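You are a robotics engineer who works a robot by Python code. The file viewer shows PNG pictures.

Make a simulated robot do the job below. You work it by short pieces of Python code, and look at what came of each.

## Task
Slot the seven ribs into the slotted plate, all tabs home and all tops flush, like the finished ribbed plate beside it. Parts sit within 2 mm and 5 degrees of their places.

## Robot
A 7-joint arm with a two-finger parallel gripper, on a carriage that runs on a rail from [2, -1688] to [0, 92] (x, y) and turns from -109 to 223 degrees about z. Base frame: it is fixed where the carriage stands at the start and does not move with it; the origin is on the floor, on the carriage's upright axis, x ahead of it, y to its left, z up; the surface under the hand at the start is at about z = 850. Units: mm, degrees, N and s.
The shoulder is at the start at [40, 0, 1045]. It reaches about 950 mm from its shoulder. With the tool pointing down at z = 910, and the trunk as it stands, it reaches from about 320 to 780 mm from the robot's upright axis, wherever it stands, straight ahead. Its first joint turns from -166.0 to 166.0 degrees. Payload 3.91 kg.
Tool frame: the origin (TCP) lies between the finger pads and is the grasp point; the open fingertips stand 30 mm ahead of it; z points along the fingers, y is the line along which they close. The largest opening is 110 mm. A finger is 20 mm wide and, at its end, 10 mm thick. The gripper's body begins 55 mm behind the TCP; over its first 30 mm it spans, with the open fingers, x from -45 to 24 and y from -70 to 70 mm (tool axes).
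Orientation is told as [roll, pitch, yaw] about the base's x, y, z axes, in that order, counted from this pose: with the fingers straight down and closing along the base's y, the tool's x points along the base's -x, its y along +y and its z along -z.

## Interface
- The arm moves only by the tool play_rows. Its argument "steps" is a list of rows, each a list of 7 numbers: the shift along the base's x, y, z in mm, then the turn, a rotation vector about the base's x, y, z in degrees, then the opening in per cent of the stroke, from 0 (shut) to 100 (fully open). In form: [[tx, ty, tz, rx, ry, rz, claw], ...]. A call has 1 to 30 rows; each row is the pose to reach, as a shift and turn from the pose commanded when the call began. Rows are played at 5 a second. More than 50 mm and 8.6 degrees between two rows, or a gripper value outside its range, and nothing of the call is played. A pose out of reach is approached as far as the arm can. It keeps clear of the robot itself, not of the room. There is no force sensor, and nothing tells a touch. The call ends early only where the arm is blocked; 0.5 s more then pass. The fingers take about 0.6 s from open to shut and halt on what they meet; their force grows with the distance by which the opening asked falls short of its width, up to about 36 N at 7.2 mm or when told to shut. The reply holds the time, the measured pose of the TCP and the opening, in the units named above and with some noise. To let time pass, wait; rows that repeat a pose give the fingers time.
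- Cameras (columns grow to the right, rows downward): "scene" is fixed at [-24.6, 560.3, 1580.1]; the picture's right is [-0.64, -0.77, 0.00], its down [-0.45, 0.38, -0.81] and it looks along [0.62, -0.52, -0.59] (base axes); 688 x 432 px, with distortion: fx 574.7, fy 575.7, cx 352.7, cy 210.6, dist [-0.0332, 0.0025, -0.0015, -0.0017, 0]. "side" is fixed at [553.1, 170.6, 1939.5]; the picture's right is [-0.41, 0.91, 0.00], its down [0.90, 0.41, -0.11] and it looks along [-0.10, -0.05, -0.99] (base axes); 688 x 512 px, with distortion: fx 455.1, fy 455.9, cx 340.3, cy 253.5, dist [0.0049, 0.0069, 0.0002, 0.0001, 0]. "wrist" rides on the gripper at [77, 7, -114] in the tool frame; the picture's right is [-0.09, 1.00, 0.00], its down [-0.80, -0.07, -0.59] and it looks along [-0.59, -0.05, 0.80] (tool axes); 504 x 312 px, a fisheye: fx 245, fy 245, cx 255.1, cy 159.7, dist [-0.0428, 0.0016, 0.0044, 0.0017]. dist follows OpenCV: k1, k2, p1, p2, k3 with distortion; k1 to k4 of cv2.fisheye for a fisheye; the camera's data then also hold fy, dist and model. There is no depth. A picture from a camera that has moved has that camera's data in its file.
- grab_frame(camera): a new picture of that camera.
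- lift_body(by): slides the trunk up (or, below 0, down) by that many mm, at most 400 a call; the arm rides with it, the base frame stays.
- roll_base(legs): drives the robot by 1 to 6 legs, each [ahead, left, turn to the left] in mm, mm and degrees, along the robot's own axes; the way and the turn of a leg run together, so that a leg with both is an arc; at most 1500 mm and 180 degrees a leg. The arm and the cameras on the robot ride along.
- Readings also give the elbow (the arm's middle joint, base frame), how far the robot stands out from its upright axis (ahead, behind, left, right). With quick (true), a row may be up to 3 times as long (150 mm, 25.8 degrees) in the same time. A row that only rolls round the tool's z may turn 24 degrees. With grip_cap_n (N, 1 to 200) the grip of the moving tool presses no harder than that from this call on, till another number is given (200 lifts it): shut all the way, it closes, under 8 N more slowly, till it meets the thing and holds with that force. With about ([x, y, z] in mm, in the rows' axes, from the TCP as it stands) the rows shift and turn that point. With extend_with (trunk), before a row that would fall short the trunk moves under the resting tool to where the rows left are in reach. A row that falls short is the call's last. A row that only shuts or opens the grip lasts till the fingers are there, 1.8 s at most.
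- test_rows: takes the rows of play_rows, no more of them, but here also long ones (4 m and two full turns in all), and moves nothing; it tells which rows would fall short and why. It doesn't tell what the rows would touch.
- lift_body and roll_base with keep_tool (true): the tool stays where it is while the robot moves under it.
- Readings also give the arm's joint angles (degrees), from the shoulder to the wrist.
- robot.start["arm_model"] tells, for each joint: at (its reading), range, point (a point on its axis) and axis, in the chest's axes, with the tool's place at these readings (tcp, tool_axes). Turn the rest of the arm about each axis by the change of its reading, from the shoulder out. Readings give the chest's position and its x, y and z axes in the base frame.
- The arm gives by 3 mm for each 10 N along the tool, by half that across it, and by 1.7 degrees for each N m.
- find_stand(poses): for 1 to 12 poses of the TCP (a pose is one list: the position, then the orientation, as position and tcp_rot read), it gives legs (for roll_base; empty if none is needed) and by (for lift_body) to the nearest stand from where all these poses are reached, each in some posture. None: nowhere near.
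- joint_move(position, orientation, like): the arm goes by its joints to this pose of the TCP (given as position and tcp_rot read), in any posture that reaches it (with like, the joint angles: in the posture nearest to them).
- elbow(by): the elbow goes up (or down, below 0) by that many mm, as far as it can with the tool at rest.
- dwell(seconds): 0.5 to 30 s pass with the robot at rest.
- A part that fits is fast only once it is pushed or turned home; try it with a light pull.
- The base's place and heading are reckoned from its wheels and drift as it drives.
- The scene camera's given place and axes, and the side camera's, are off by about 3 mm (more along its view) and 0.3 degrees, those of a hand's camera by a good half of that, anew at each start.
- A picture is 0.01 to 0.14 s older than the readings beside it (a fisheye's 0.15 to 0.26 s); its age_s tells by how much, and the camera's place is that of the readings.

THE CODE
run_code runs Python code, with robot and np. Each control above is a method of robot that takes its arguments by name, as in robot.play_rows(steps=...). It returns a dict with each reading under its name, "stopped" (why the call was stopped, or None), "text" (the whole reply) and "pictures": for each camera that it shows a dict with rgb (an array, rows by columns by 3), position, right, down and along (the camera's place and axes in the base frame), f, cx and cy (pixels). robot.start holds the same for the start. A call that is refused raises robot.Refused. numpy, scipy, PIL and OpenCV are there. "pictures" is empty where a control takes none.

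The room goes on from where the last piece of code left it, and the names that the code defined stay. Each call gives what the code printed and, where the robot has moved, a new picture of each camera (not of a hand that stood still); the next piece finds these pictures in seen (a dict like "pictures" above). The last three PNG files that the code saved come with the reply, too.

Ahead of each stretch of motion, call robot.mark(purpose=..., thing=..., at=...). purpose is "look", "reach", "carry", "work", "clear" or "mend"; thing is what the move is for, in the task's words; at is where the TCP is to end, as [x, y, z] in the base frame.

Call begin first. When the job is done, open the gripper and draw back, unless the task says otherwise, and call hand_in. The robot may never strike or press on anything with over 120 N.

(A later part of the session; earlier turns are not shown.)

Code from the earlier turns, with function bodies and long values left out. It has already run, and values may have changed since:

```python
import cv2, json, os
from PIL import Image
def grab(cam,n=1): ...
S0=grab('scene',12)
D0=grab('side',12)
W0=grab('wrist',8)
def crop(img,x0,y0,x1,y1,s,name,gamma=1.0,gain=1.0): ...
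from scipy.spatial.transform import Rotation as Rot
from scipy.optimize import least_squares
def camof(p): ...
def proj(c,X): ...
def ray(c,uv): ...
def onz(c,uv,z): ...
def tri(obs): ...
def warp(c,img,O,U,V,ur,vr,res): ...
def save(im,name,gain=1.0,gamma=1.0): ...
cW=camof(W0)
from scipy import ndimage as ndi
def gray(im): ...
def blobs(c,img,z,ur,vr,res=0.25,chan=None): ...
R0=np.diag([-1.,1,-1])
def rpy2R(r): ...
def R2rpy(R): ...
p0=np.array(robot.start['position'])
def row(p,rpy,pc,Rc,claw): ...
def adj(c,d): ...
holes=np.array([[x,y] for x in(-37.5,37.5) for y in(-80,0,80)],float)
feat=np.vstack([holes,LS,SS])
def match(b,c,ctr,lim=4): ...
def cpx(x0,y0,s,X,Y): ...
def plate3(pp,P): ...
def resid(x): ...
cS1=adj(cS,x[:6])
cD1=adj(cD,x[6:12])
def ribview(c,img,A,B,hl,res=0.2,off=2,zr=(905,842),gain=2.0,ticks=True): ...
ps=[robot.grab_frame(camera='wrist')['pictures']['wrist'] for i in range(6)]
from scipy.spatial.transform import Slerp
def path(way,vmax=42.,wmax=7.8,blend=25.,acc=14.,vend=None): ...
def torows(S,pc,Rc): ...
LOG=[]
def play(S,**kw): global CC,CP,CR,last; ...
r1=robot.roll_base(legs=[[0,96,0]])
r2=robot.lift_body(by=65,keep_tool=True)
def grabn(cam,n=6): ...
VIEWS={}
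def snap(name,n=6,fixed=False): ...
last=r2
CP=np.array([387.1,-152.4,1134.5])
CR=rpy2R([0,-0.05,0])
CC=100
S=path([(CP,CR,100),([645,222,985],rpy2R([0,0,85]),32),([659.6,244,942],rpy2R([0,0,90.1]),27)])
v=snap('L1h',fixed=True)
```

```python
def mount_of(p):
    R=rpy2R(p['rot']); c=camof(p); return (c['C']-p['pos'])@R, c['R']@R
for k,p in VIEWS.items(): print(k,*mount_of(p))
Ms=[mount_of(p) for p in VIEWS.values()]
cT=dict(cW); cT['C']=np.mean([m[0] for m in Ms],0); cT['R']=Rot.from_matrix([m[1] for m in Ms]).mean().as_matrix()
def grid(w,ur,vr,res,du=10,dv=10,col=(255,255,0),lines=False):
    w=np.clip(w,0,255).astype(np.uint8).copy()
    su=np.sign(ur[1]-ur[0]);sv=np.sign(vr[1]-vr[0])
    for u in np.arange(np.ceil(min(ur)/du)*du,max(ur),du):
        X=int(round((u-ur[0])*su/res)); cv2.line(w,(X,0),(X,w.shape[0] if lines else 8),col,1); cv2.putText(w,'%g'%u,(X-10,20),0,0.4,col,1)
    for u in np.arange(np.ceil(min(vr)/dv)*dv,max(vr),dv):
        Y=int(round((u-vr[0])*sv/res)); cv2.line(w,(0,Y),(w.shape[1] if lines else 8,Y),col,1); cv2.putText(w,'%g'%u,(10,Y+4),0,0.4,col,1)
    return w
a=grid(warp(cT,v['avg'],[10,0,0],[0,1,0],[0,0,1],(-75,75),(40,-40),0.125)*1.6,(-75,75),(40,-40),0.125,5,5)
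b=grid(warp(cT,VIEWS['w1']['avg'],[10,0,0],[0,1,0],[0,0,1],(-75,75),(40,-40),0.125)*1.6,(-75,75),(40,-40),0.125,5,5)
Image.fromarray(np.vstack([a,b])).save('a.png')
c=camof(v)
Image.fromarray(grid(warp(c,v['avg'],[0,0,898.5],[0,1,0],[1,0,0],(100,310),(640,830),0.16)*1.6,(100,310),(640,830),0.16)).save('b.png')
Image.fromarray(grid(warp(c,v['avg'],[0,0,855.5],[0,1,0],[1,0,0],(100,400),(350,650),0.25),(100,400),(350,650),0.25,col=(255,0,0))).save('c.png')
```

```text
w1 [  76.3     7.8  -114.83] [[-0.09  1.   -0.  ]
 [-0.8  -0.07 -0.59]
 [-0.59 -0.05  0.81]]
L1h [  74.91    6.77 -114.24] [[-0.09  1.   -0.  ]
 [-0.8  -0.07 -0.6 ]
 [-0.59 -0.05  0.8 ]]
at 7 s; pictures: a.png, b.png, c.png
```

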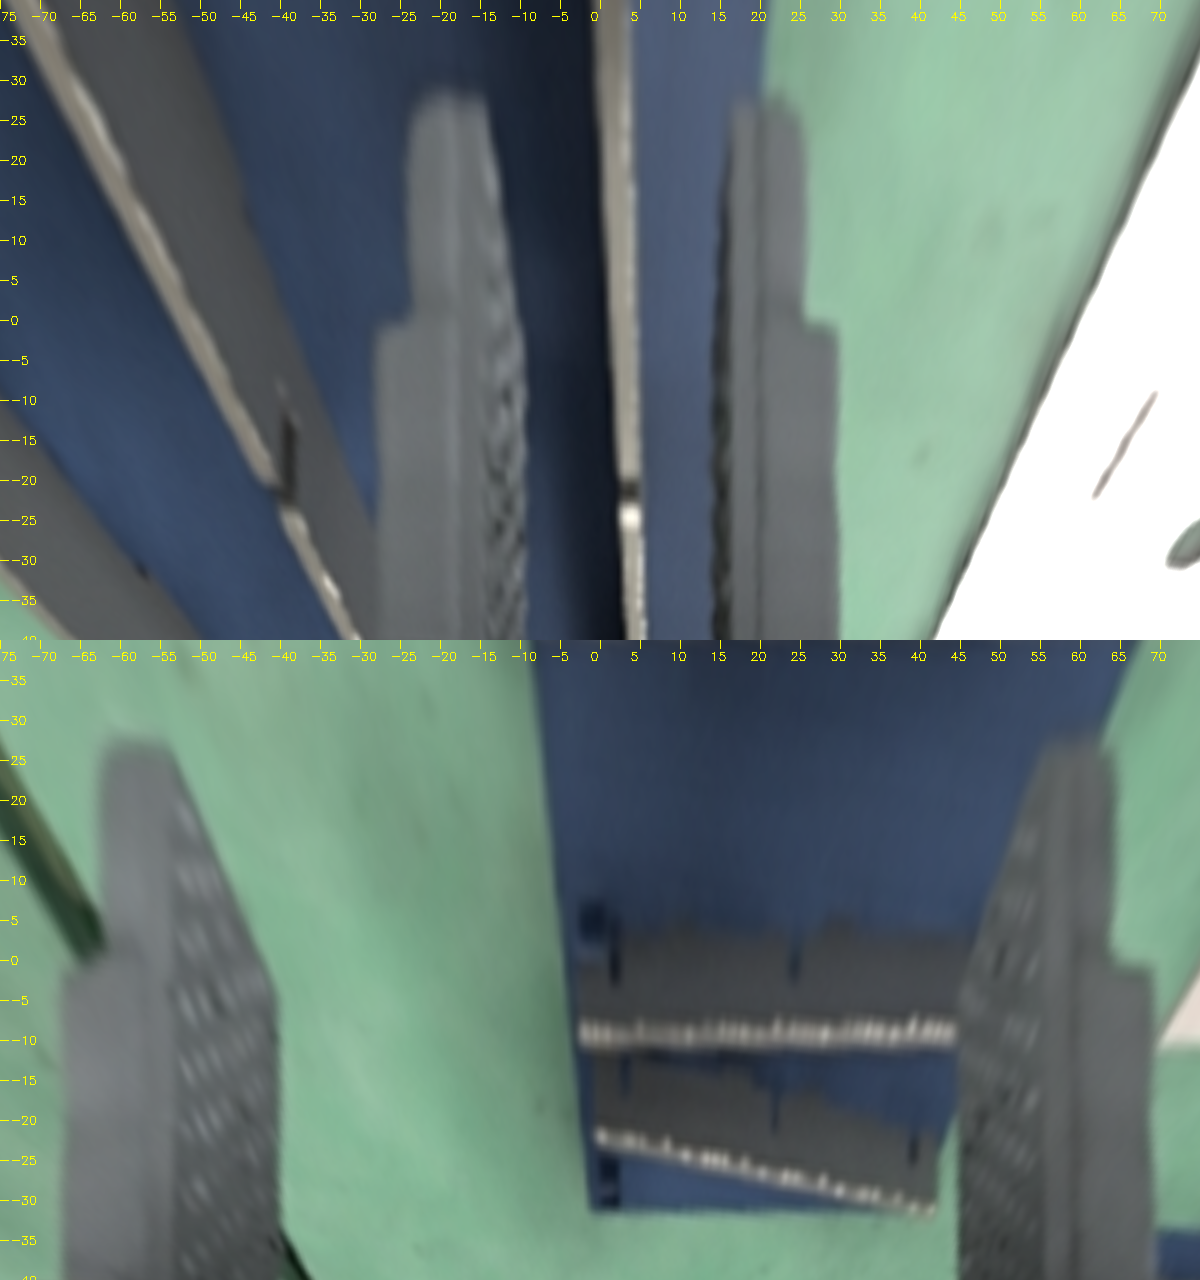

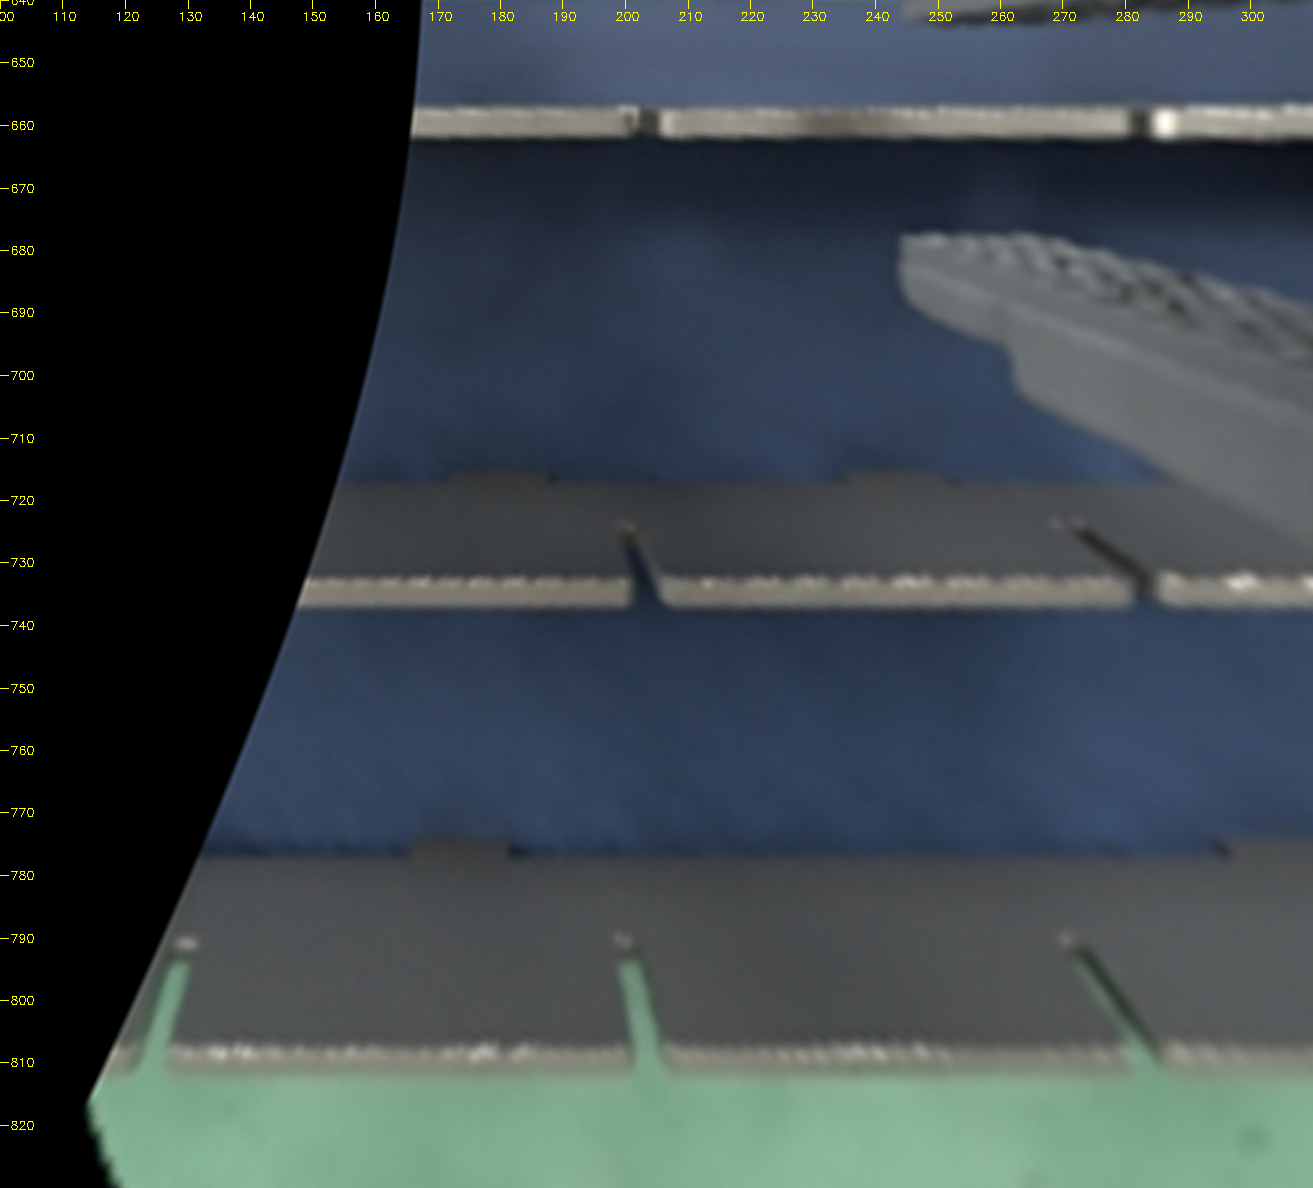

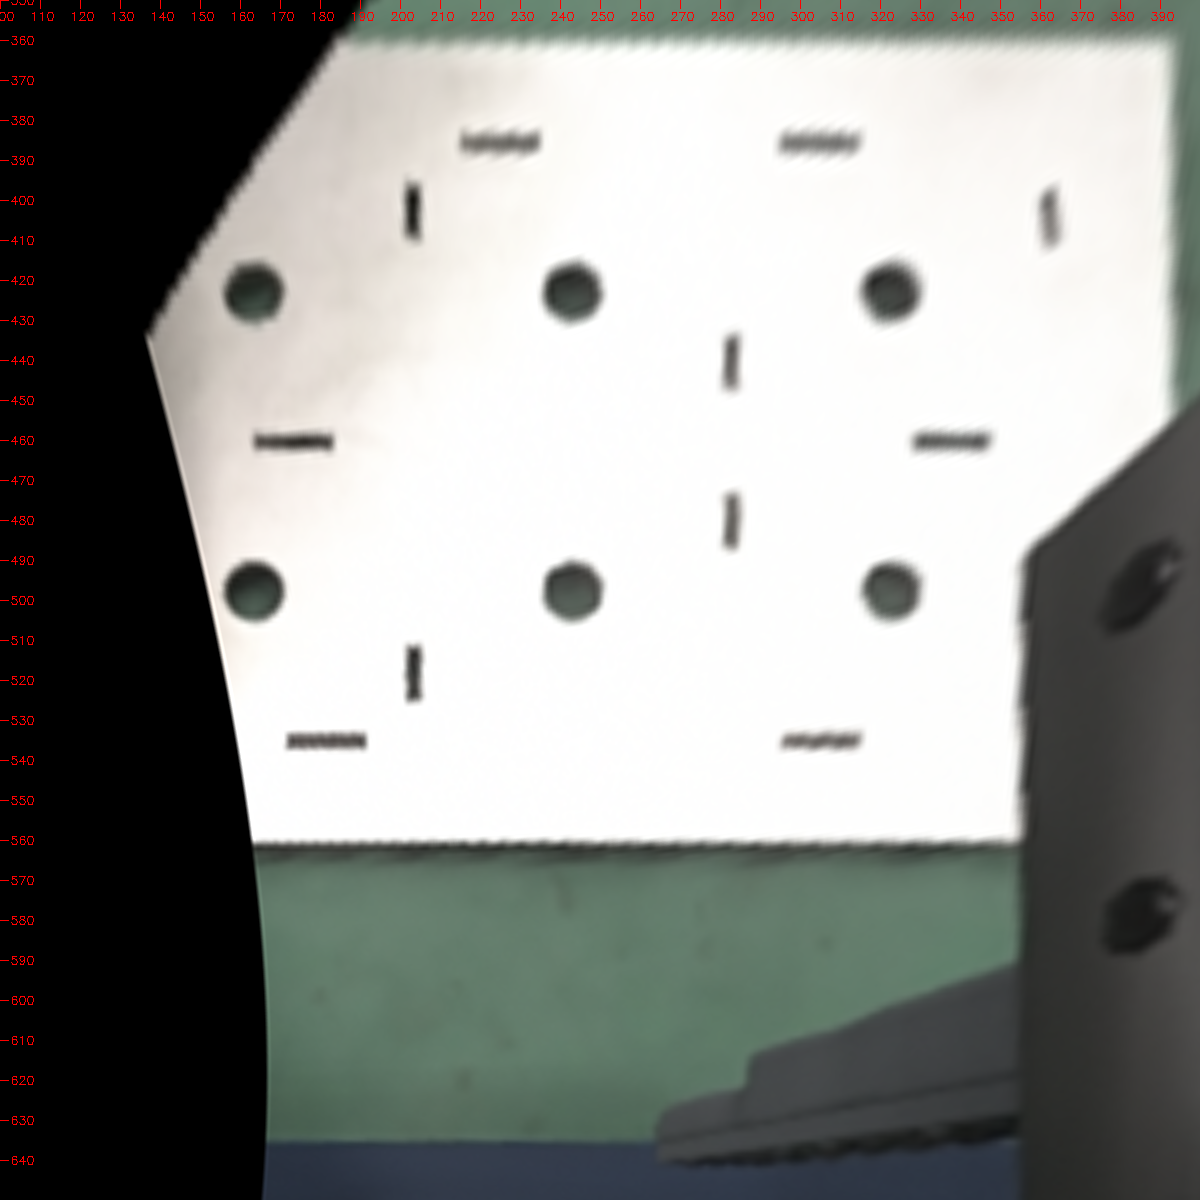

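```python
for k,p in VIEWS.items():
    c=camof(p); print(k,c['C'],(c['C']-p['CP'])@p['CR'],Rot.from_matrix((c['R']@p['CR']).T@cT['R']).as_rotvec(degrees=True))
print(cT['C'],cT['R']*100)
def lin(im): return (np.clip(im,0,255)/255.)**2.2
def edges(c,img,X,T,Nw,rng=2.5,step=0.125,pol=0,minc=0.0):
    """X pts, T tangents, Nw: world dir pointing to the 'outside'. returns found uv, normals, contrast. pol=+1: brighter toward Nw"""
    uv=proj(c,X); t=proj(c,X+0.2*T)-uv; t/=np.linalg.norm(t,axis=1)[:,None]; n=np.stack([-t[:,1],t[:,0]],1)
    sg=np.sign(((proj(c,X+0.2*Nw)-uv)*n).sum(1)); n*=sg[:,None]
    ss=np.arange(-rng-1,rng+1+1e-6,step); g=img if img.ndim==2 else gray(img)
    pr=0
    for o in(-0.7,0,0.7):
        m=uv[:,None,:]+ss[None,:,None]*n[:,None,:]+o*t[:,None,:]
        pr=pr+ndi.map_coordinates(g,[m[...,1],m[...,0]],order=3,mode='nearest')/3
    d=ndi.gaussian_filter1d(pr,0.35/step,axis=1,order=1)/step
    d=np.abs(d) if pol==0 else d*pol
    k=int(1/step); dd=d[:,k:-k]; i=dd.argmax(1)+k; ar=np.arange(len(i))
    a,b,cc=d[ar,i-1],d[ar,i],d[ar,i+1]; off=ss[i]+step*np.clip(0.5*(a-cc)/(a-2*b+cc-1e-9),-1,1)
    H,Wd=g.shape
    ok=(i>k)&(i<len(ss)-k-1)&(b>minc)&(uv[:,0]>3)&(uv[:,0]<Wd-4)&(uv[:,1]>2)&(uv[:,1]<H-3)
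    return uv+off[:,None]*n,n,b,ok
def seg(a,b,nw,ds=2.0,m=1.0):
    a=np.array(a,float);b=np.array(b,float);L=np.linalg.norm(b-a);t=(b-a)/L;n=max(1,int((L-2*m)/ds)+1)
    s=np.linspace(m,L-m,n) if n>1 else np.array([L/2]); return a+s[:,None]*t,np.tile(t,(n,1)),np.tile(np.array(nw,float),(n,1))
def cat(l): return [np.vstack([e[i] for e in l]) for i in range(3)]
def rect(cx,cy,hx,hy,ds=2.0,m=1.5):
    return cat([seg([cx+s*hx,cy-hy,0],[cx+s*hx,cy+hy,0],[s,0,0],ds,m) for s in(-1,1)]+[seg([cx-hx,cy+s*hy,0],[cx+hx,cy+s*hy,0],[0,s,0],ds,m) for s in(-1,1)])
def circ(cx,cy,r,n=24):
    a=np.arange(n)*2*np.pi/n; N=np.stack([np.cos(a),np.sin(a),0*a],1); return [N*r+[cx,cy,0],np.stack([-np.sin(a),np.cos(a),0*a],1),N]
def plate_model():
    L=[];ids=[];kind=[]
    for i,f in enumerate(feat):
        e=circ(*f,7.5) if i<6 else rect(*f,2.2,10.2) if i<12 else rect(*f,7.2,2.2)
        L.append(e); ids+=[i]*len(e[0]); kind+=[0 if i<6 else 1]*len(e[0])
    e=rect(0,0,100,150,5,4); e[2]=-e[2]; L.append(e); ids+=[20]*len(e[0]); kind+=[2]*len(e[0])
    return (*cat(L),np.array(ids),np.array(kind))
def gripmask(width,held=False):
    m=np.zeros((312,504),np.uint8)
    cv2.fillPoly(m,[np.array([[108,187],[250,181],[404,169],[430,210],[455,275],[445,312],[70,312],[68,280],[90,228]])],1)
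    for s in(-1,1):
        pts=np.array([[x,s*y+1,z] for x in(-11,11) for y in(width/2-1.5,width/2+16) for z in(-60,0)]+[[x,s*y+1,31] for x in(-9,9) for y in(width/2-1.5,width/2+11.5)])
        cv2.fillConvexPoly(m,cv2.convexHull(np.round(proj(cT,pts)).astype(np.int32)),1)
    yy,xx=np.mgrid[:312,:504]; m[np.hypot(xx-255,yy-160)>250]=1
    return ndi.binary_dilation(m,iterations=2)
def boxhit(C,X,lo,hi):
    d=C-X; d=np.where(np.abs(d)<1e-9,1e-9,d); t1=(np.array(lo)-X)/d;t2=(np.array(hi)-X)/d
    return np.maximum(np.minimum(t1,t2).max(1),0)<np.minimum(np.maximum(t1,t2).min(1),1)
def overlay(img,pts,name,s=3,gain=1.0,box=None):
    x0,y0,x1,y1=box or (0,0,img.shape[1],img.shape[0])
    im=np.clip(cv2.resize(img[y0:y1,x0:x1].astype(np.float32),None,fx=s,fy=s,interpolation=cv2.INTER_CUBIC)*gain,0,255).astype(np.uint8)
    for P,col in pts:
        for u in P:
            if np.isfinite(u).all() and abs(u).max()<3000: cv2.circle(im,(int(round(((u[0]-x0+.5)*s-.5)*8)),int(round(((u[1]-y0+.5)*s-.5)*8))),8,col,-1,cv2.LINE_AA,3)
    Image.fromarray(im).save(name)
def fit_plate(c0,img,mask=None,boxes=(),free=False,name=None,rngs=(4,2,1.5),prior=(3,0.5),verbose=True):
    """c0: camera in plate frame; returns the fitted camera in the plate frame"""
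    X,T,N,ids,kind=plate_model(); x=np.zeros(9); g=lin(gray(img))**(1/2.2)*255
    for it,rg in enumerate(rngs):
        c=adj(c0,x); uv,n,b,ok=edges(c,g,X,T,N,rg,pol=1,minc=4)
        if it==0 and len(rngs)>2: ok&=kind!=1
        if mask is not None:
            q=np.round(proj(c,X)).astype(int); ok&=~mask[np.clip(q[:,1],0,mask.shape[0]-1),np.clip(q[:,0],0,mask.shape[1]-1)]
        for lo,hi in boxes: ok&=~boxhit(c['C'],X,lo,hi)
        def f(x): return np.r_[(((proj(adj(c0,x),X[ok])-uv[ok])*n[ok]).sum(1)+x[6+kind[ok]])/0.2,x[:3]/prior[0],x[3:6]/prior[1],x[6:]/1.]
        s=least_squares(f,x,loss='soft_l1'); x=s.x
    c=adj(c0,x); r=s.fun[:ok.sum()]*0.2; sd=np.sqrt(np.diag(np.linalg.inv(s.jac.T@s.jac)))
    if verbose: print('plate fit n',ok.sum(),'rms %.2f'%r.std(),'d',x[:6],'bias',x[6:],'sd',sd[:6])
    if name: overlay(img,[(uv[ok],(255,0,0)),(proj(c,X[ok]),(0,255,0))],name)
    offs={}
    for i in range(20):
        m=ids[ok]==i
        if m.sum()>10:
            Xi=X[ok][m];ni=n[ok][m]
            J=np.stack([((proj(c,Xi+e)-proj(c,Xi))*ni).sum(1) for e in np.eye(3)[:2]]+[np.ones(m.sum())],1)
            offs[i]=-np.linalg.lstsq(J,r[m],rcond=None)[0][:2]
    return c,offs
def toframe(c,O,R):
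    c=dict(c); c['C']=(c['C']-O)@R; c['R']=c['R']@R; return c
PO=np.array([460.3,243.2,855.3]);PR=np.eye(3)
cp,offs=fit_plate(toframe(camof(v),PO,PR),v['avg'],gripmask(30),name='a.png')
for i in offs: print(i,feat[i],offs[i])
cpS,offs=fit_plate(toframe(cS1,PO,PR),S0['avg'],name='b.png',prior=(5,.5))
for i in offs: print(i,feat[i],offs[i])
```

```text
w1 [ 310.6 -144.5 1248.9] [  76.4     7.9  -114.47] [0.03 0.04 0.02]
L1h [ 653.4  171.5 1056.6] [  72.49    6.33 -114.6 ] [-0.03  0.11  0.18]
[  75.61    7.28 -114.54] [[ -8.9   99.6   -0.08]
 [-80.13  -7.21 -59.39]
 [-59.16  -5.22  80.46]]
plate fit n 395 rms 0.16 d [ 0.62 -0.91 -0.03  0.12  0.09 -0.12] bias [-0.15 -0.22 -0.35] sd [0.14 0.18 0.24 0.03 0.04 0.02]
1 [-37.5   0. ] [-0.08  0.06]
2 [-37.5  80. ] [-0.19  0.05]
3 [ 37.5 -80. ] [-0.03  0.06]
4 [37.5  0. ] [-0.01 -0.05]
5 [37.5 80. ] [-0.11 -0.04]
6 [-75.  -17.5] [-0.1  -0.53]
7 [-75.   62.5] [-0.19 -0.14]
8 [  0.  -70.3] [-0.01  0.32]
9 [ 0. 95.] [-0.16  0.2 ]
10 [ 75. -62.] [-0.08  0.14]
11 [75.  61.5] [0.11 0.73]
14 [-58.2 -40. ] [0.2  0.02]
15 [ 58.2 -40. ] [-0.13 -0.  ]
16 [-20.  40.] [ 0.06 -0.09]
17 [20. 40.] [-0.13 -0.12]
18 [-56.3 120. ] [-0.06  0.12]
plate fit n 529 rms 0.14 d [ 0.92  1.58 -0.34 -0.04 -0.02 -0.18] bias [ 0.14 -0.06 -0.07] sd [0.46 0.61 0.6  0.04 0.03 0.03]
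0 [-37.5 -80. ] [-0.02 -0.04]
1 [-37.5   0. ] [0.13 0.05]
2 [-37.5  80. ] [-0.08 -0.05]
3 [ 37.5 -80. ] [ 0.17 -0.01]
4 [37.5  0. ] [ 0.04 -0.26]
5 [37.5 80. ] [-0.  0.]
6 [-75.  -17.5] [-0.05 -0.5 ]
7 [-75.   62.5] [-0.09 -0.63]
8 [  0.  -70.3] [-0.03  0.19]
9 [ 0. 95.] [ 0.01 -0.06]
10 [ 75. -62.] [-0.06 -0.04]
11 [75.  61.5] [-0.03  0.19]
12 [ -17.6 -120. ] [-0.52  0.08]
13 [  48.7 -120. ] [-0.67  0.07]
14 [-58.2 -40. ] [ 0.36 -0.  ]
15 [ 58.2 -40. ] [-0.03  0.03]
16 [-20.  40.] [-0.04  0.46]
17 [20. 40.] [0.25 0.06]
19 [ 33.8 120. ] [0.11 0.03]
at 7 s; pictures: a.png
```

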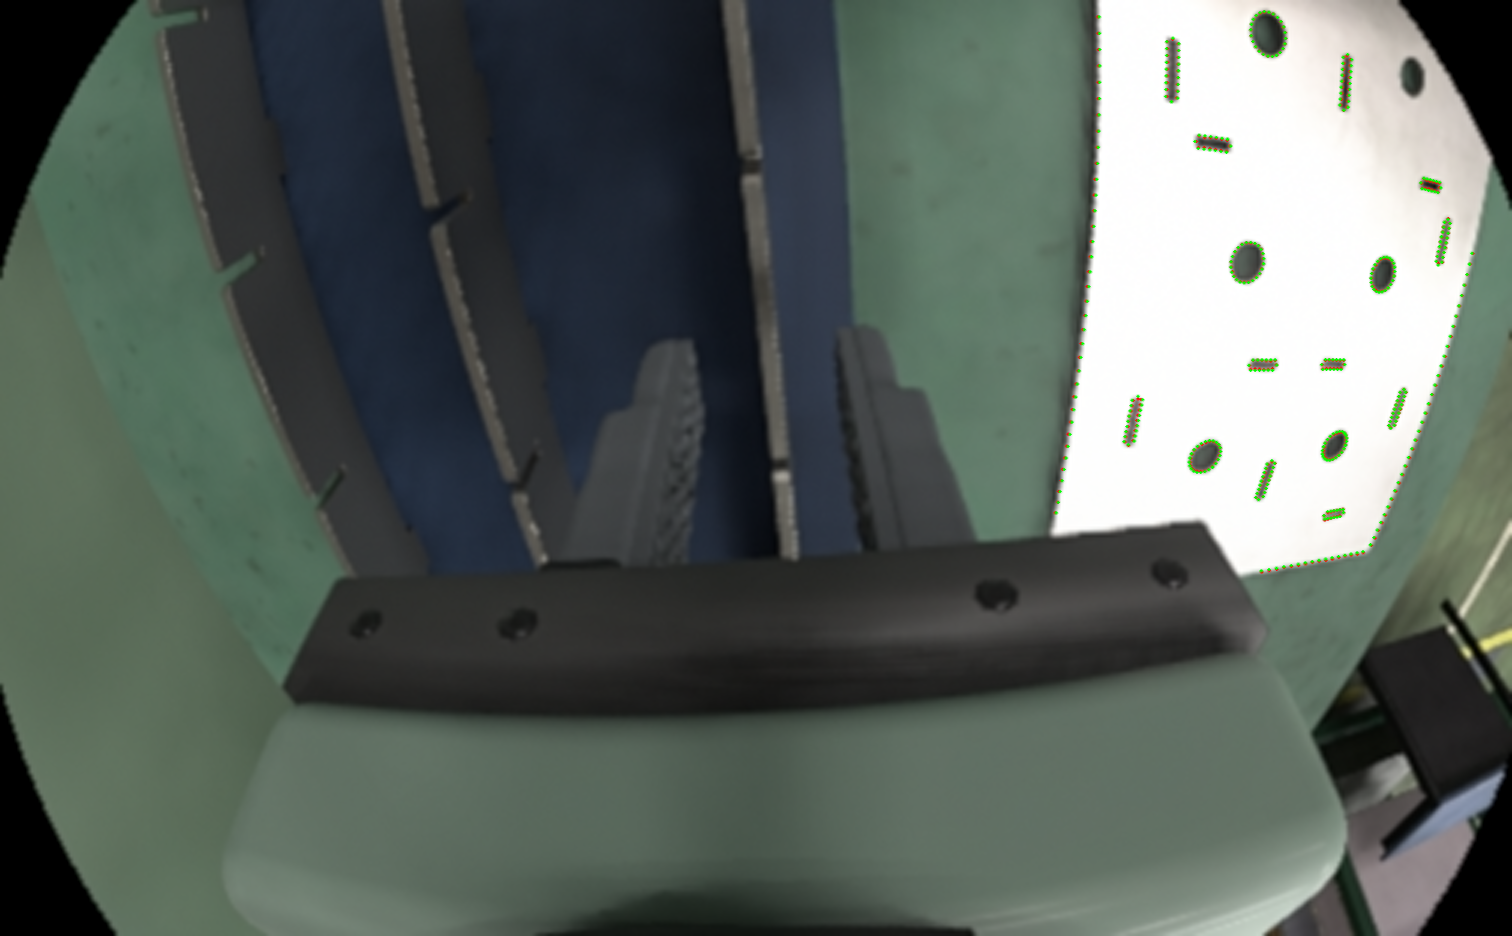

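```python
LS=np.array([(-75,-18),(-75,62),(0,-70),(0,95),(75,-62),(75,62)],float)
SS=np.array([(-18,-120),(48,-120),(-58,-40),(58,-40),(-20,40),(20,40),(-56,120),(34,120)],float)
feat=np.vstack([holes,LS,SS])
cpW0,_=fit_plate(toframe(cW,PO,PR),W0['avg'],gripmask(110))
cpw1,_=fit_plate(toframe(camof(VIEWS['w1']),PO,PR),VIEWS['w1']['avg'],gripmask(110))
cp,_=fit_plate(toframe(camof(v),PO,PR),v['avg'],gripmask(30))
cpS,_=fit_plate(toframe(cS1,PO,PR),S0['avg'],prior=(5,.5))
cpD,_=fit_plate(toframe(cD1,PO,PR),D0['avg'],prior=(5,.5))
print(cp['C'],cpS['C'],cpD['C'])
# ribs in plate frame from the wrist view
ims=[]
for xr in(275,350):
    ims.append(grid(warp(cp,v['avg'],[xr-2,0,0],[0,1,0],[0,0,1],(-140,60),(50,-8),0.15)*2,(-140,60),(50,-8),0.15,10,5))
Image.fromarray(np.vstack(ims)).save('a.png')
Image.fromarray(grid(warp(cp,v['avg'],[0,0,43.2],[0,1,0],[1,0,0],(-80,60),(190,215),0.1)*1.3,(-80,60),(190,215),0.1,5,5)).save('b.png')
```

```text
plate fit n 492 rms 0.12 d [-0.49  0.06  1.83  0.1  -0.14 -0.22] bias [-0.18  0.18 -0.14] sd [0.55 0.35 0.6  0.04 0.06 0.03]
plate fit n 556 rms 0.13 d [-0.68  1.2   0.17  0.06 -0.16 -0.14] bias [-0.16  0.12 -0.14] sd [0.47 0.26 0.52 0.04 0.06 0.03]
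plate fit n 395 rms 0.15 d [ 0.57 -0.87  0.04  0.12  0.07 -0.11] bias [-0.15 -0.22 -0.34] sd [0.14 0.18 0.23 0.03 0.04 0.02]
plate fit n 530 rms 0.13 d [ 1.07  1.24  0.01 -0.02 -0.01 -0.18] bias [ 0.14 -0.06 -0.06] sd [0.46 0.59 0.58 0.04 0.03 0.02]
plate fit n 572 rms 0.07 d [-4.14 -0.1   0.63 -0.03 -0.2  -0.17] bias [-0.13 -0.03 -0.18] sd [3.32 2.55 0.62 0.13 0.18 0.02]
[193.67 -72.57 201.34] [-486.57  318.34  726.16] [  89.41  -71.99 1080.7 ]
at 7 s; pictures: a.png, b.png
```

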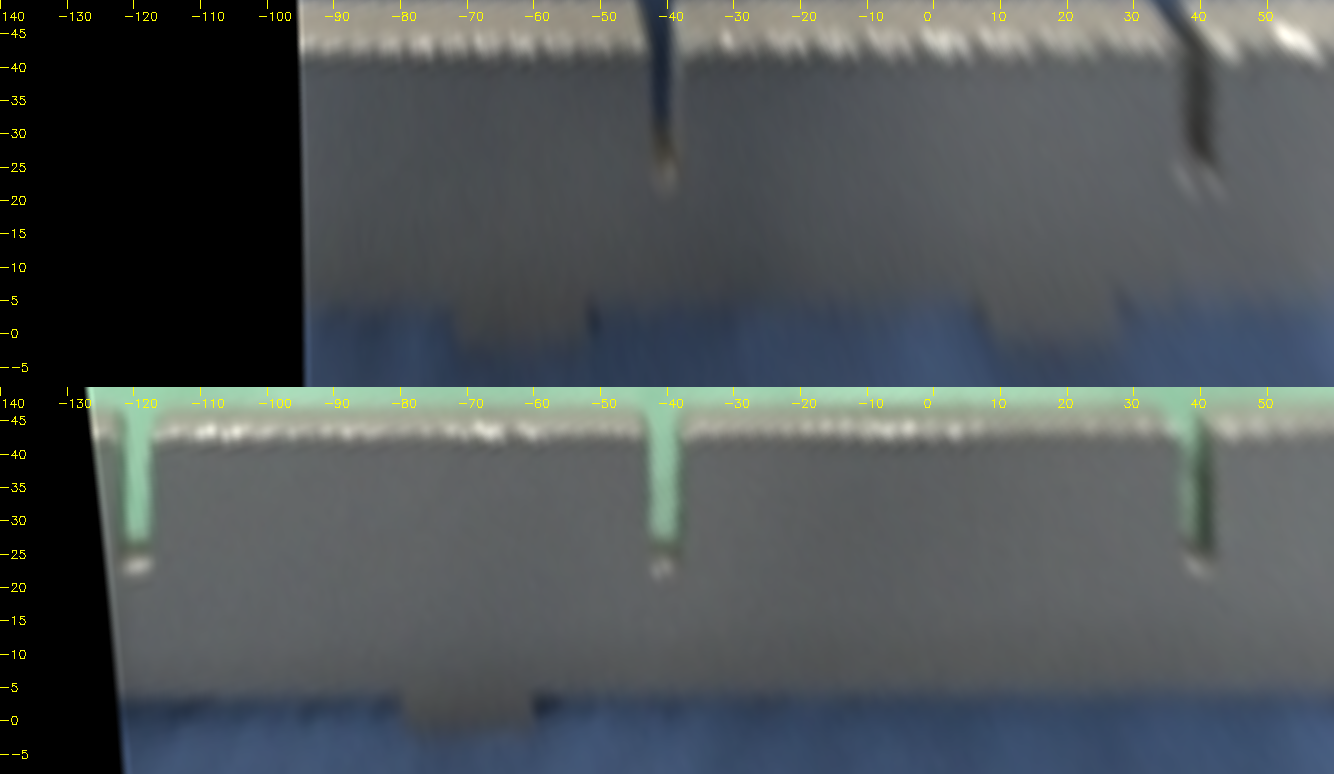

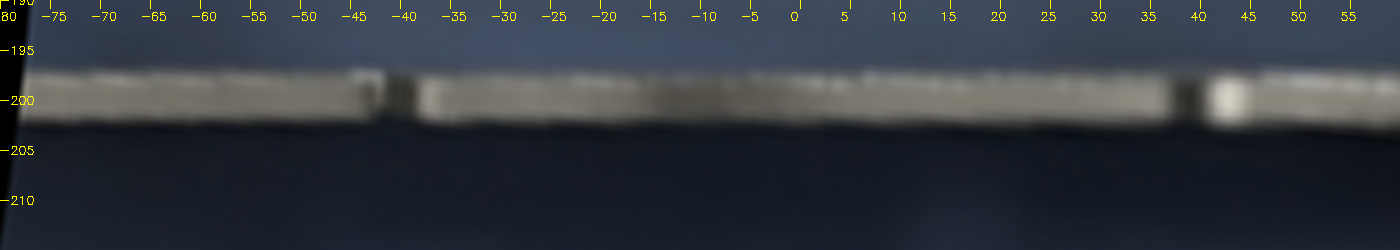

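```python
MC=np.array([77,6.3,-114.]); MR=cT['R'].copy()
def tool_in(c):
    R=c['R'].T@MR; return c['C']-R@MC,R
tp,tR=tool_in(cp); print(tp,R2rpy(tR))
tgt=CP+np.array([199.8,0,44])-tp; print(tgt)
robot.mark(purpose='reach',thing='first long rib',at=[float(a) for a in tgt])
S=path([(CP,CR,27),(tgt,CR,20)],acc=10)
S+=[(tgt,CR,0)]
play(S)
v=snap('L1g',fixed=True); crop(v['avg'],100,0,400,200,5,'a.png',0.8,1.3)
cp,_=fit_plate(toframe(camof(v),PO,PR),v['avg'],gripmask(4),boxes=[([197,-140,0],[203,140,43])],name='b.png')
tp,tR=tool_in(cp); print(tp,R2rpy(tR))
```

```text
[200.01   4.43  87.35] [ 0.1  -0.01 89.82]
[659.39 239.57 898.65]
5 rows; cmd [659.39 239.57 898.65] [ 0.   0.  90.1] | read [660.0, 240.6, 898.0] [0.0, 0.2, 90.0] w 3.7 stopped None t 8.4
plate fit n 306 rms 0.16 d [ 0.41 -0.78  0.6   0.25  0.02 -0.21] bias [-0.09 -0.17 -0.34] sd [0.13 0.15 0.21 0.03 0.05 0.03]
[200.01  -2.19  44.3 ] [ 0.1  -0.01 89.78]
at 8 s; pictures: scene, wrist, side, a.png, b.png
```

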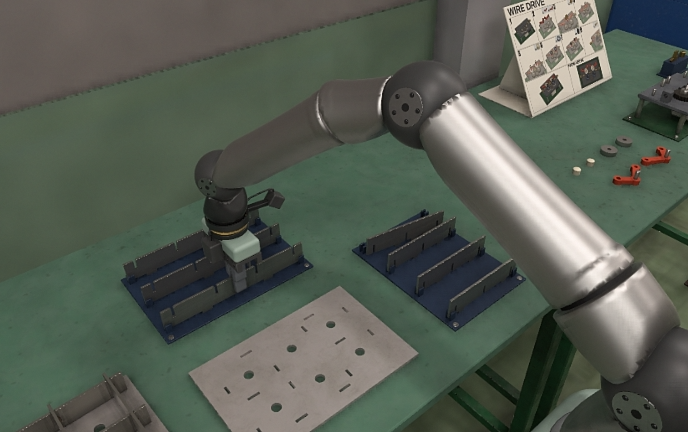

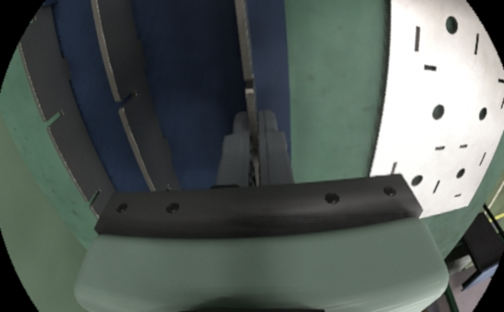

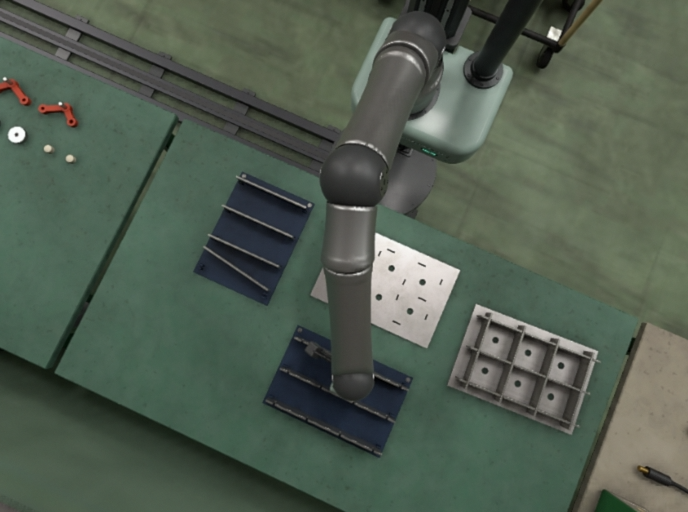

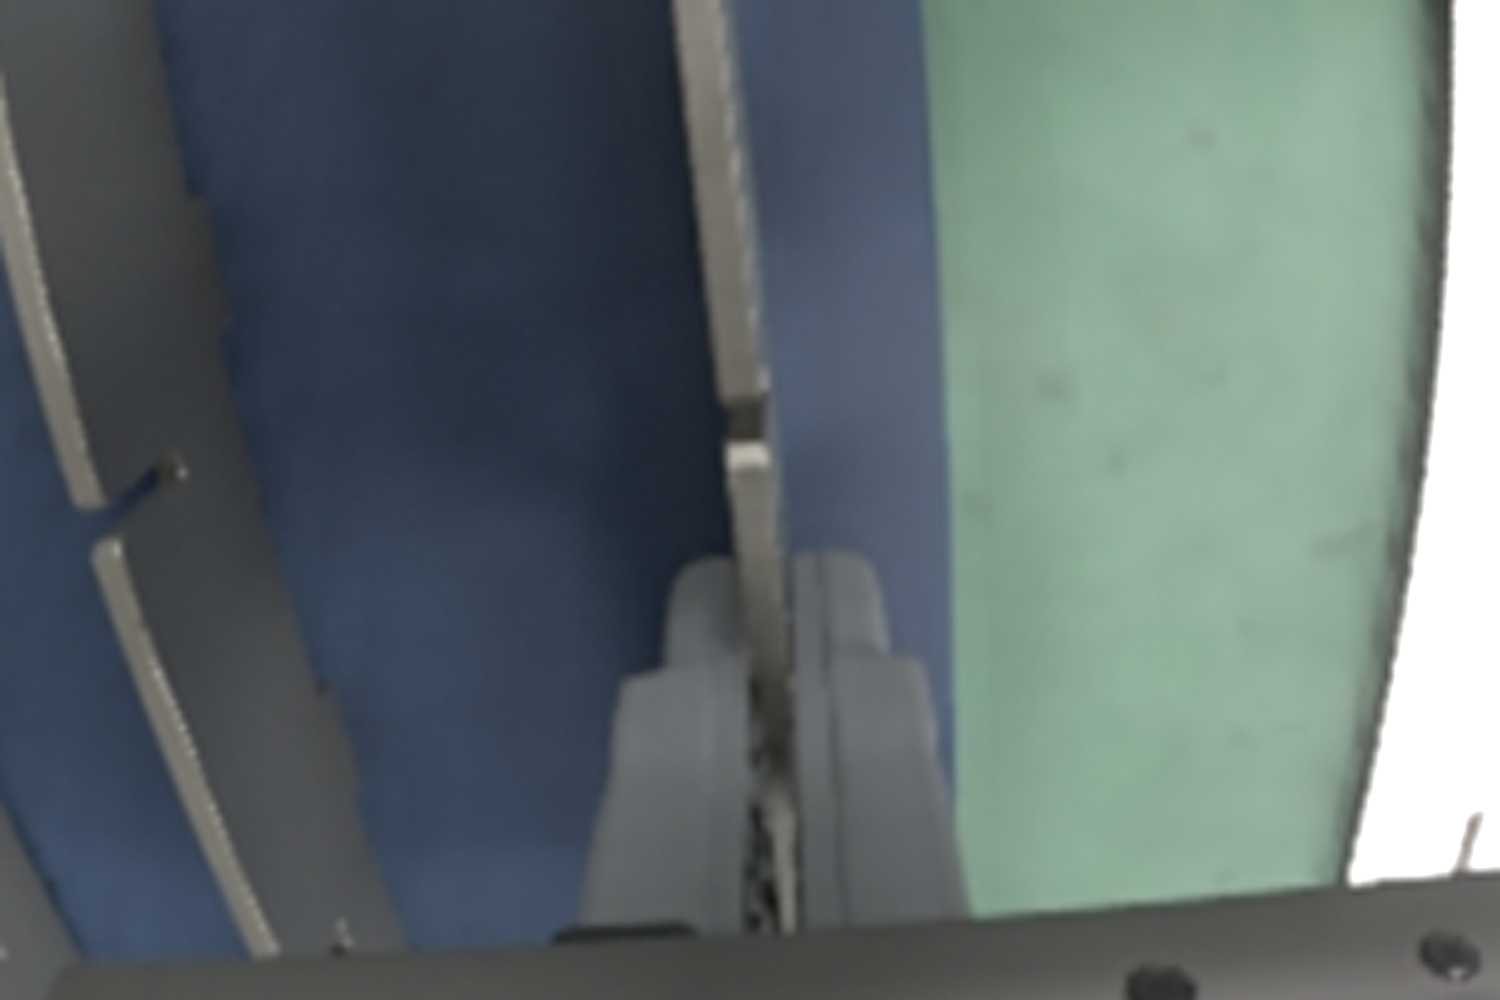

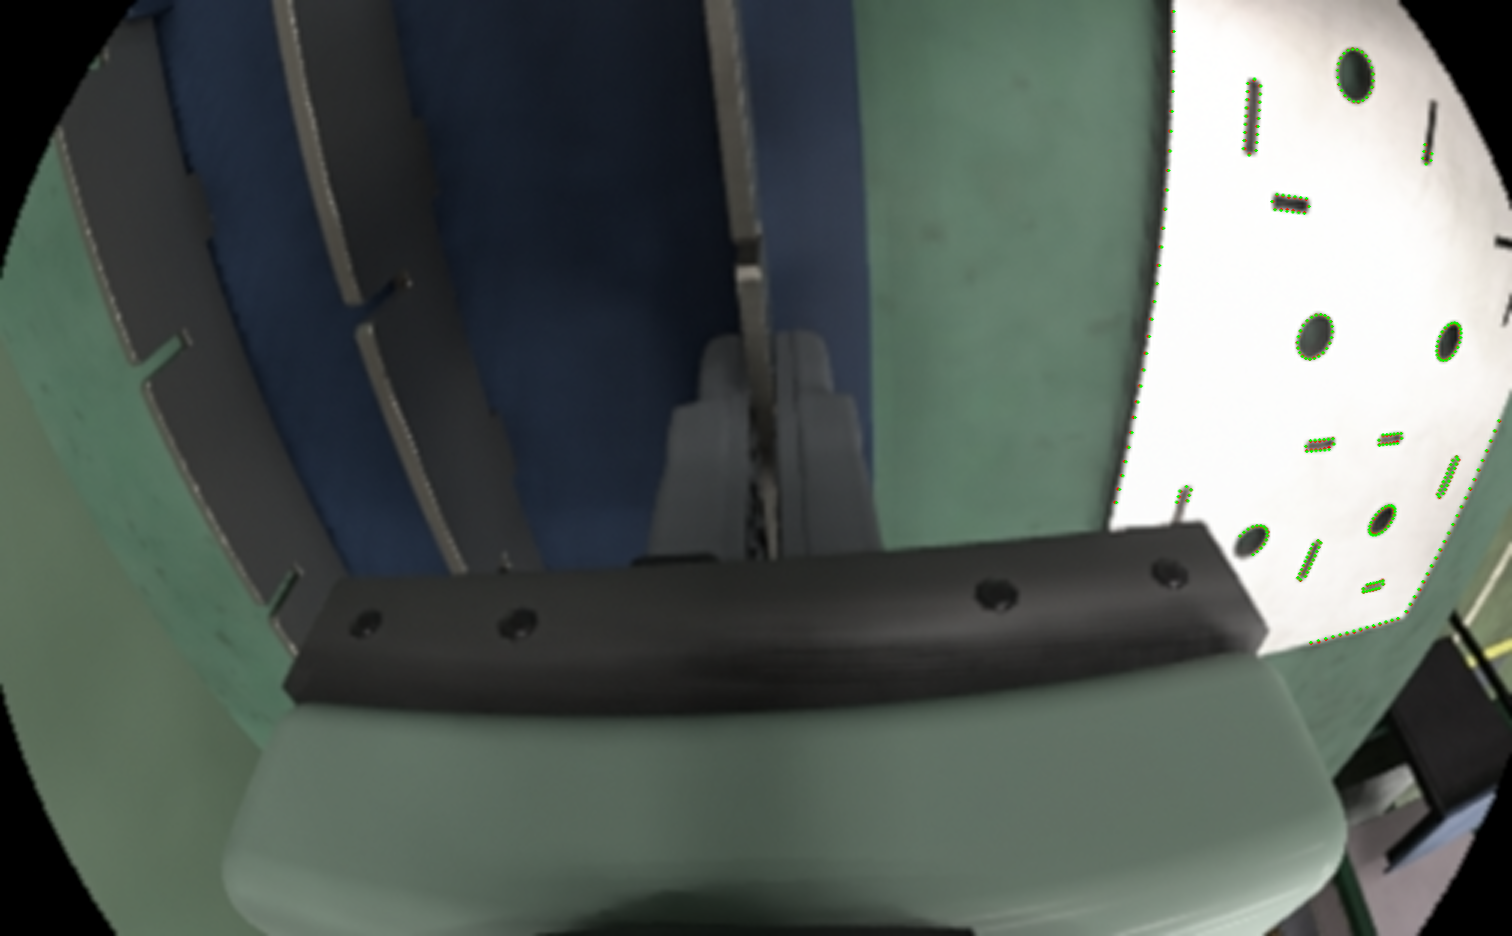

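```python
print(camof(v)['C'],cp['C'],last['joint angles'])
ims=[]
for key,c in(('L1h',fit_plate(toframe(camof(VIEWS['L1h']),PO,PR),VIEWS['L1h']['avg'],gripmask(30))[0]),('L1g',cp)):
    im=VIEWS[key]['avg']
    ims.append(grid(warp(c,im,[0,0,43.],[0,1,0],[1,0,0],(-80,0),(192,208),0.06)*1.6,(-80,0),(192,208),0.06,2,2))
    ims.append(grid(warp(c,im,[0,0,43.],[0,1,0],[1,0,0],(-80,0),(267,283),0.06)*1.6,(-80,0),(267,283),0.06,2,2))
Image.fromarray(np.vstack(ims)).save('a.png')
ims=[]
for xr in(275,350):
    ims.append(grid(warp(cp,v['avg'],[xr-2,0,0],[0,1,0],[0,0,1],(-90,-20),(50,-8),0.1)*2.5,(-90,-20),(50,-8),0.1,5,5))
Image.fromarray(np.hstack(ims)).save('b.png')
```

```text
[ 653.5  164.8 1013. ] [193.61 -79.18 158.3 ] [-0.3, 56.7, 22.7, 73.8, -23.7, 54.2, -62.3]
plate fit n 395 rms 0.15 d [ 0.57 -0.87  0.04  0.12  0.07 -0.11] bias [-0.15 -0.22 -0.34] sd [0.14 0.18 0.23 0.03 0.04 0.02]
at 8 s; pictures: a.png, b.png
```

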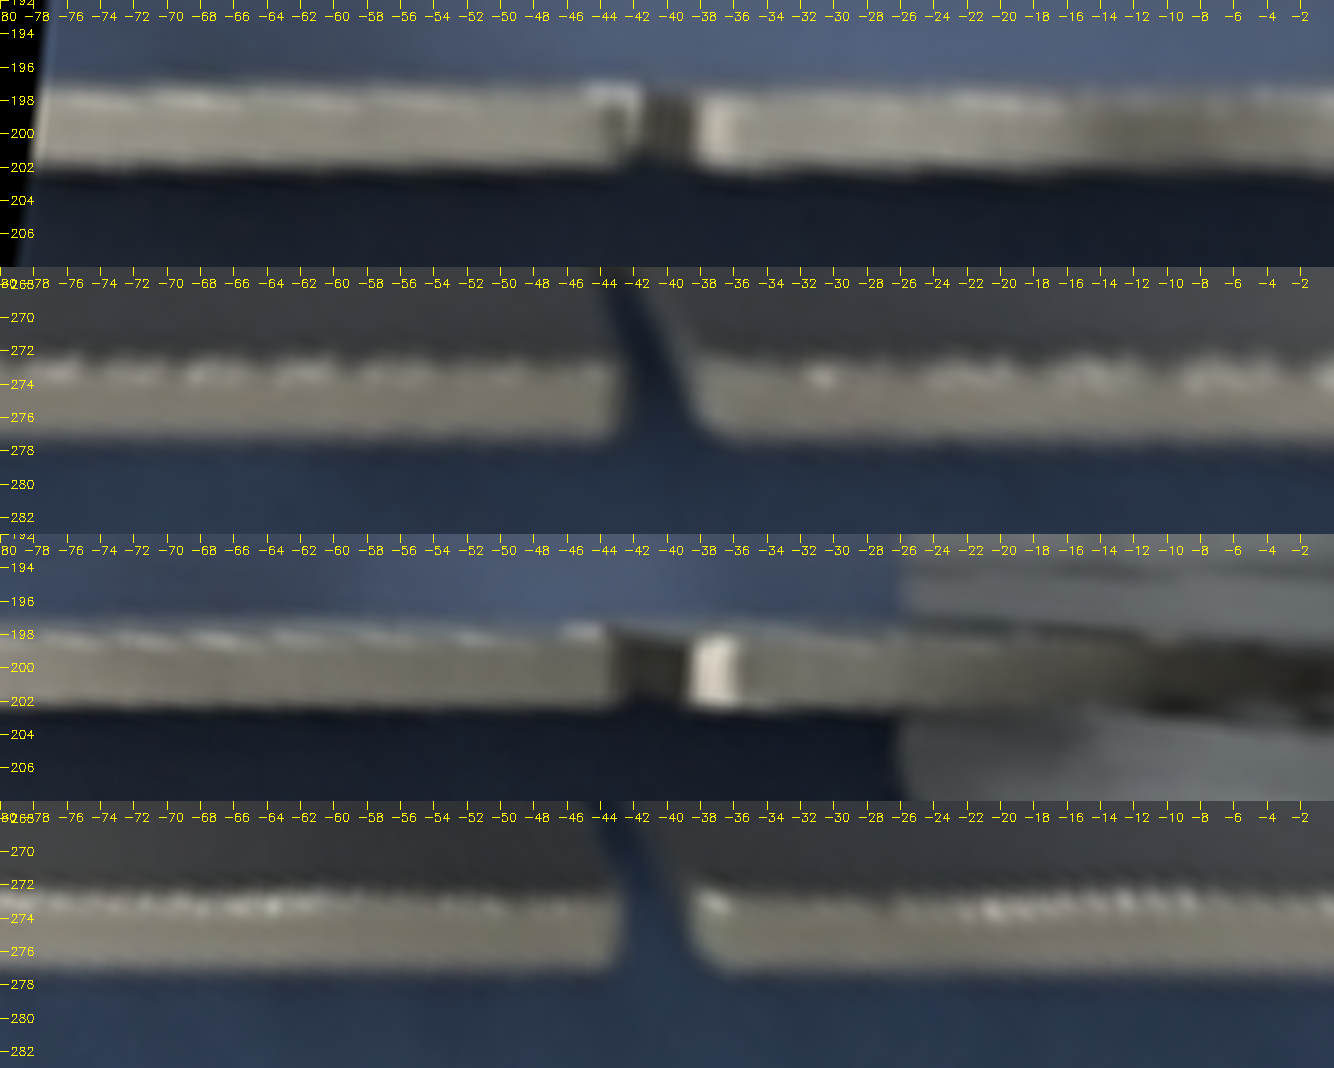

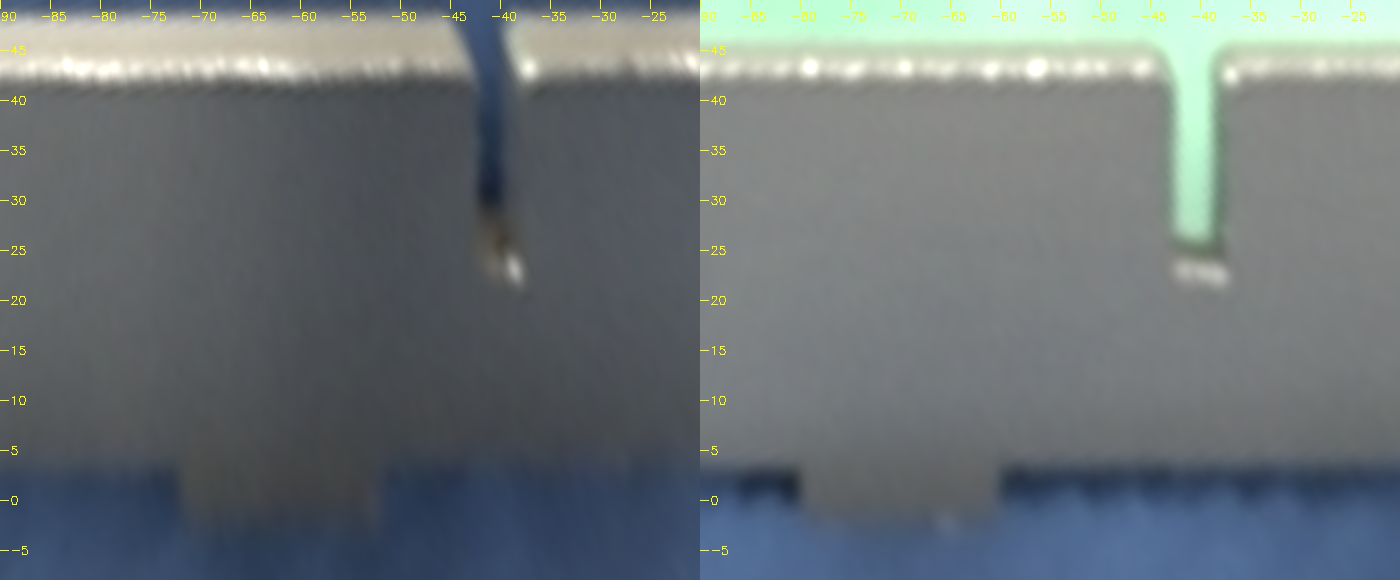

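```python
def Rz(a): return Rot.from_euler('z',a,degrees=True).as_matrix()
PR=Rz(0.15)
INH={'L1':(tR.T@(np.array([200.5,-0.1,43])-tp))}; print(INH)
tgt=CP+PR@np.array([75-200.5,0.1,7]); Rt=Rz(0.22)@CR
robot.mark(purpose='carry',thing='first long rib',at=[float(a) for a in tgt-[0,0,10]])
S=path([(CP,CR,0),(CP+[0,0,30],CR,0),(tgt+[0,0,20],Rt,0),(tgt,Rt,0)],blend=13,acc=9,vend=5,vmax=36)
print(np.array([s[0] for s in S]))
play(S)
v=snap('L1p',fixed=True); crop(v['avg'],100,0,400,200,5,'a.png',1,1)
print(camof(v)['C'],(camof(v)['C']-CP)@CR)
```

```text
{'L1': array([-2.09, -0.48,  1.3 ])}
[[659.39 239.57 904.14]
 [659.28 239.57 917.34]
 [649.19 239.55 928.16]
 [620.47 239.5  927.72]
 [592.19 239.44 927.05]
 [568.27 239.4  926.47]
 [548.69 239.36 926.01]
 [537.09 239.34 922.11]
 [533.89 239.34 914.36]
 [533.89 239.34 907.83]
 [533.89 239.34 905.65]]
11 rows; cmd [533.89 239.34 905.65] [ 0.    0.   90.32] | read [534.0, 239.4, 906.4] [-0.2, 0.1, 90.3] w 3.8 stopped None t 11.1
[ 526.1  163.3 1021.3] [  75.99    8.21 -115.65]
at 11 s; pictures: scene, wrist, side, a.png
```

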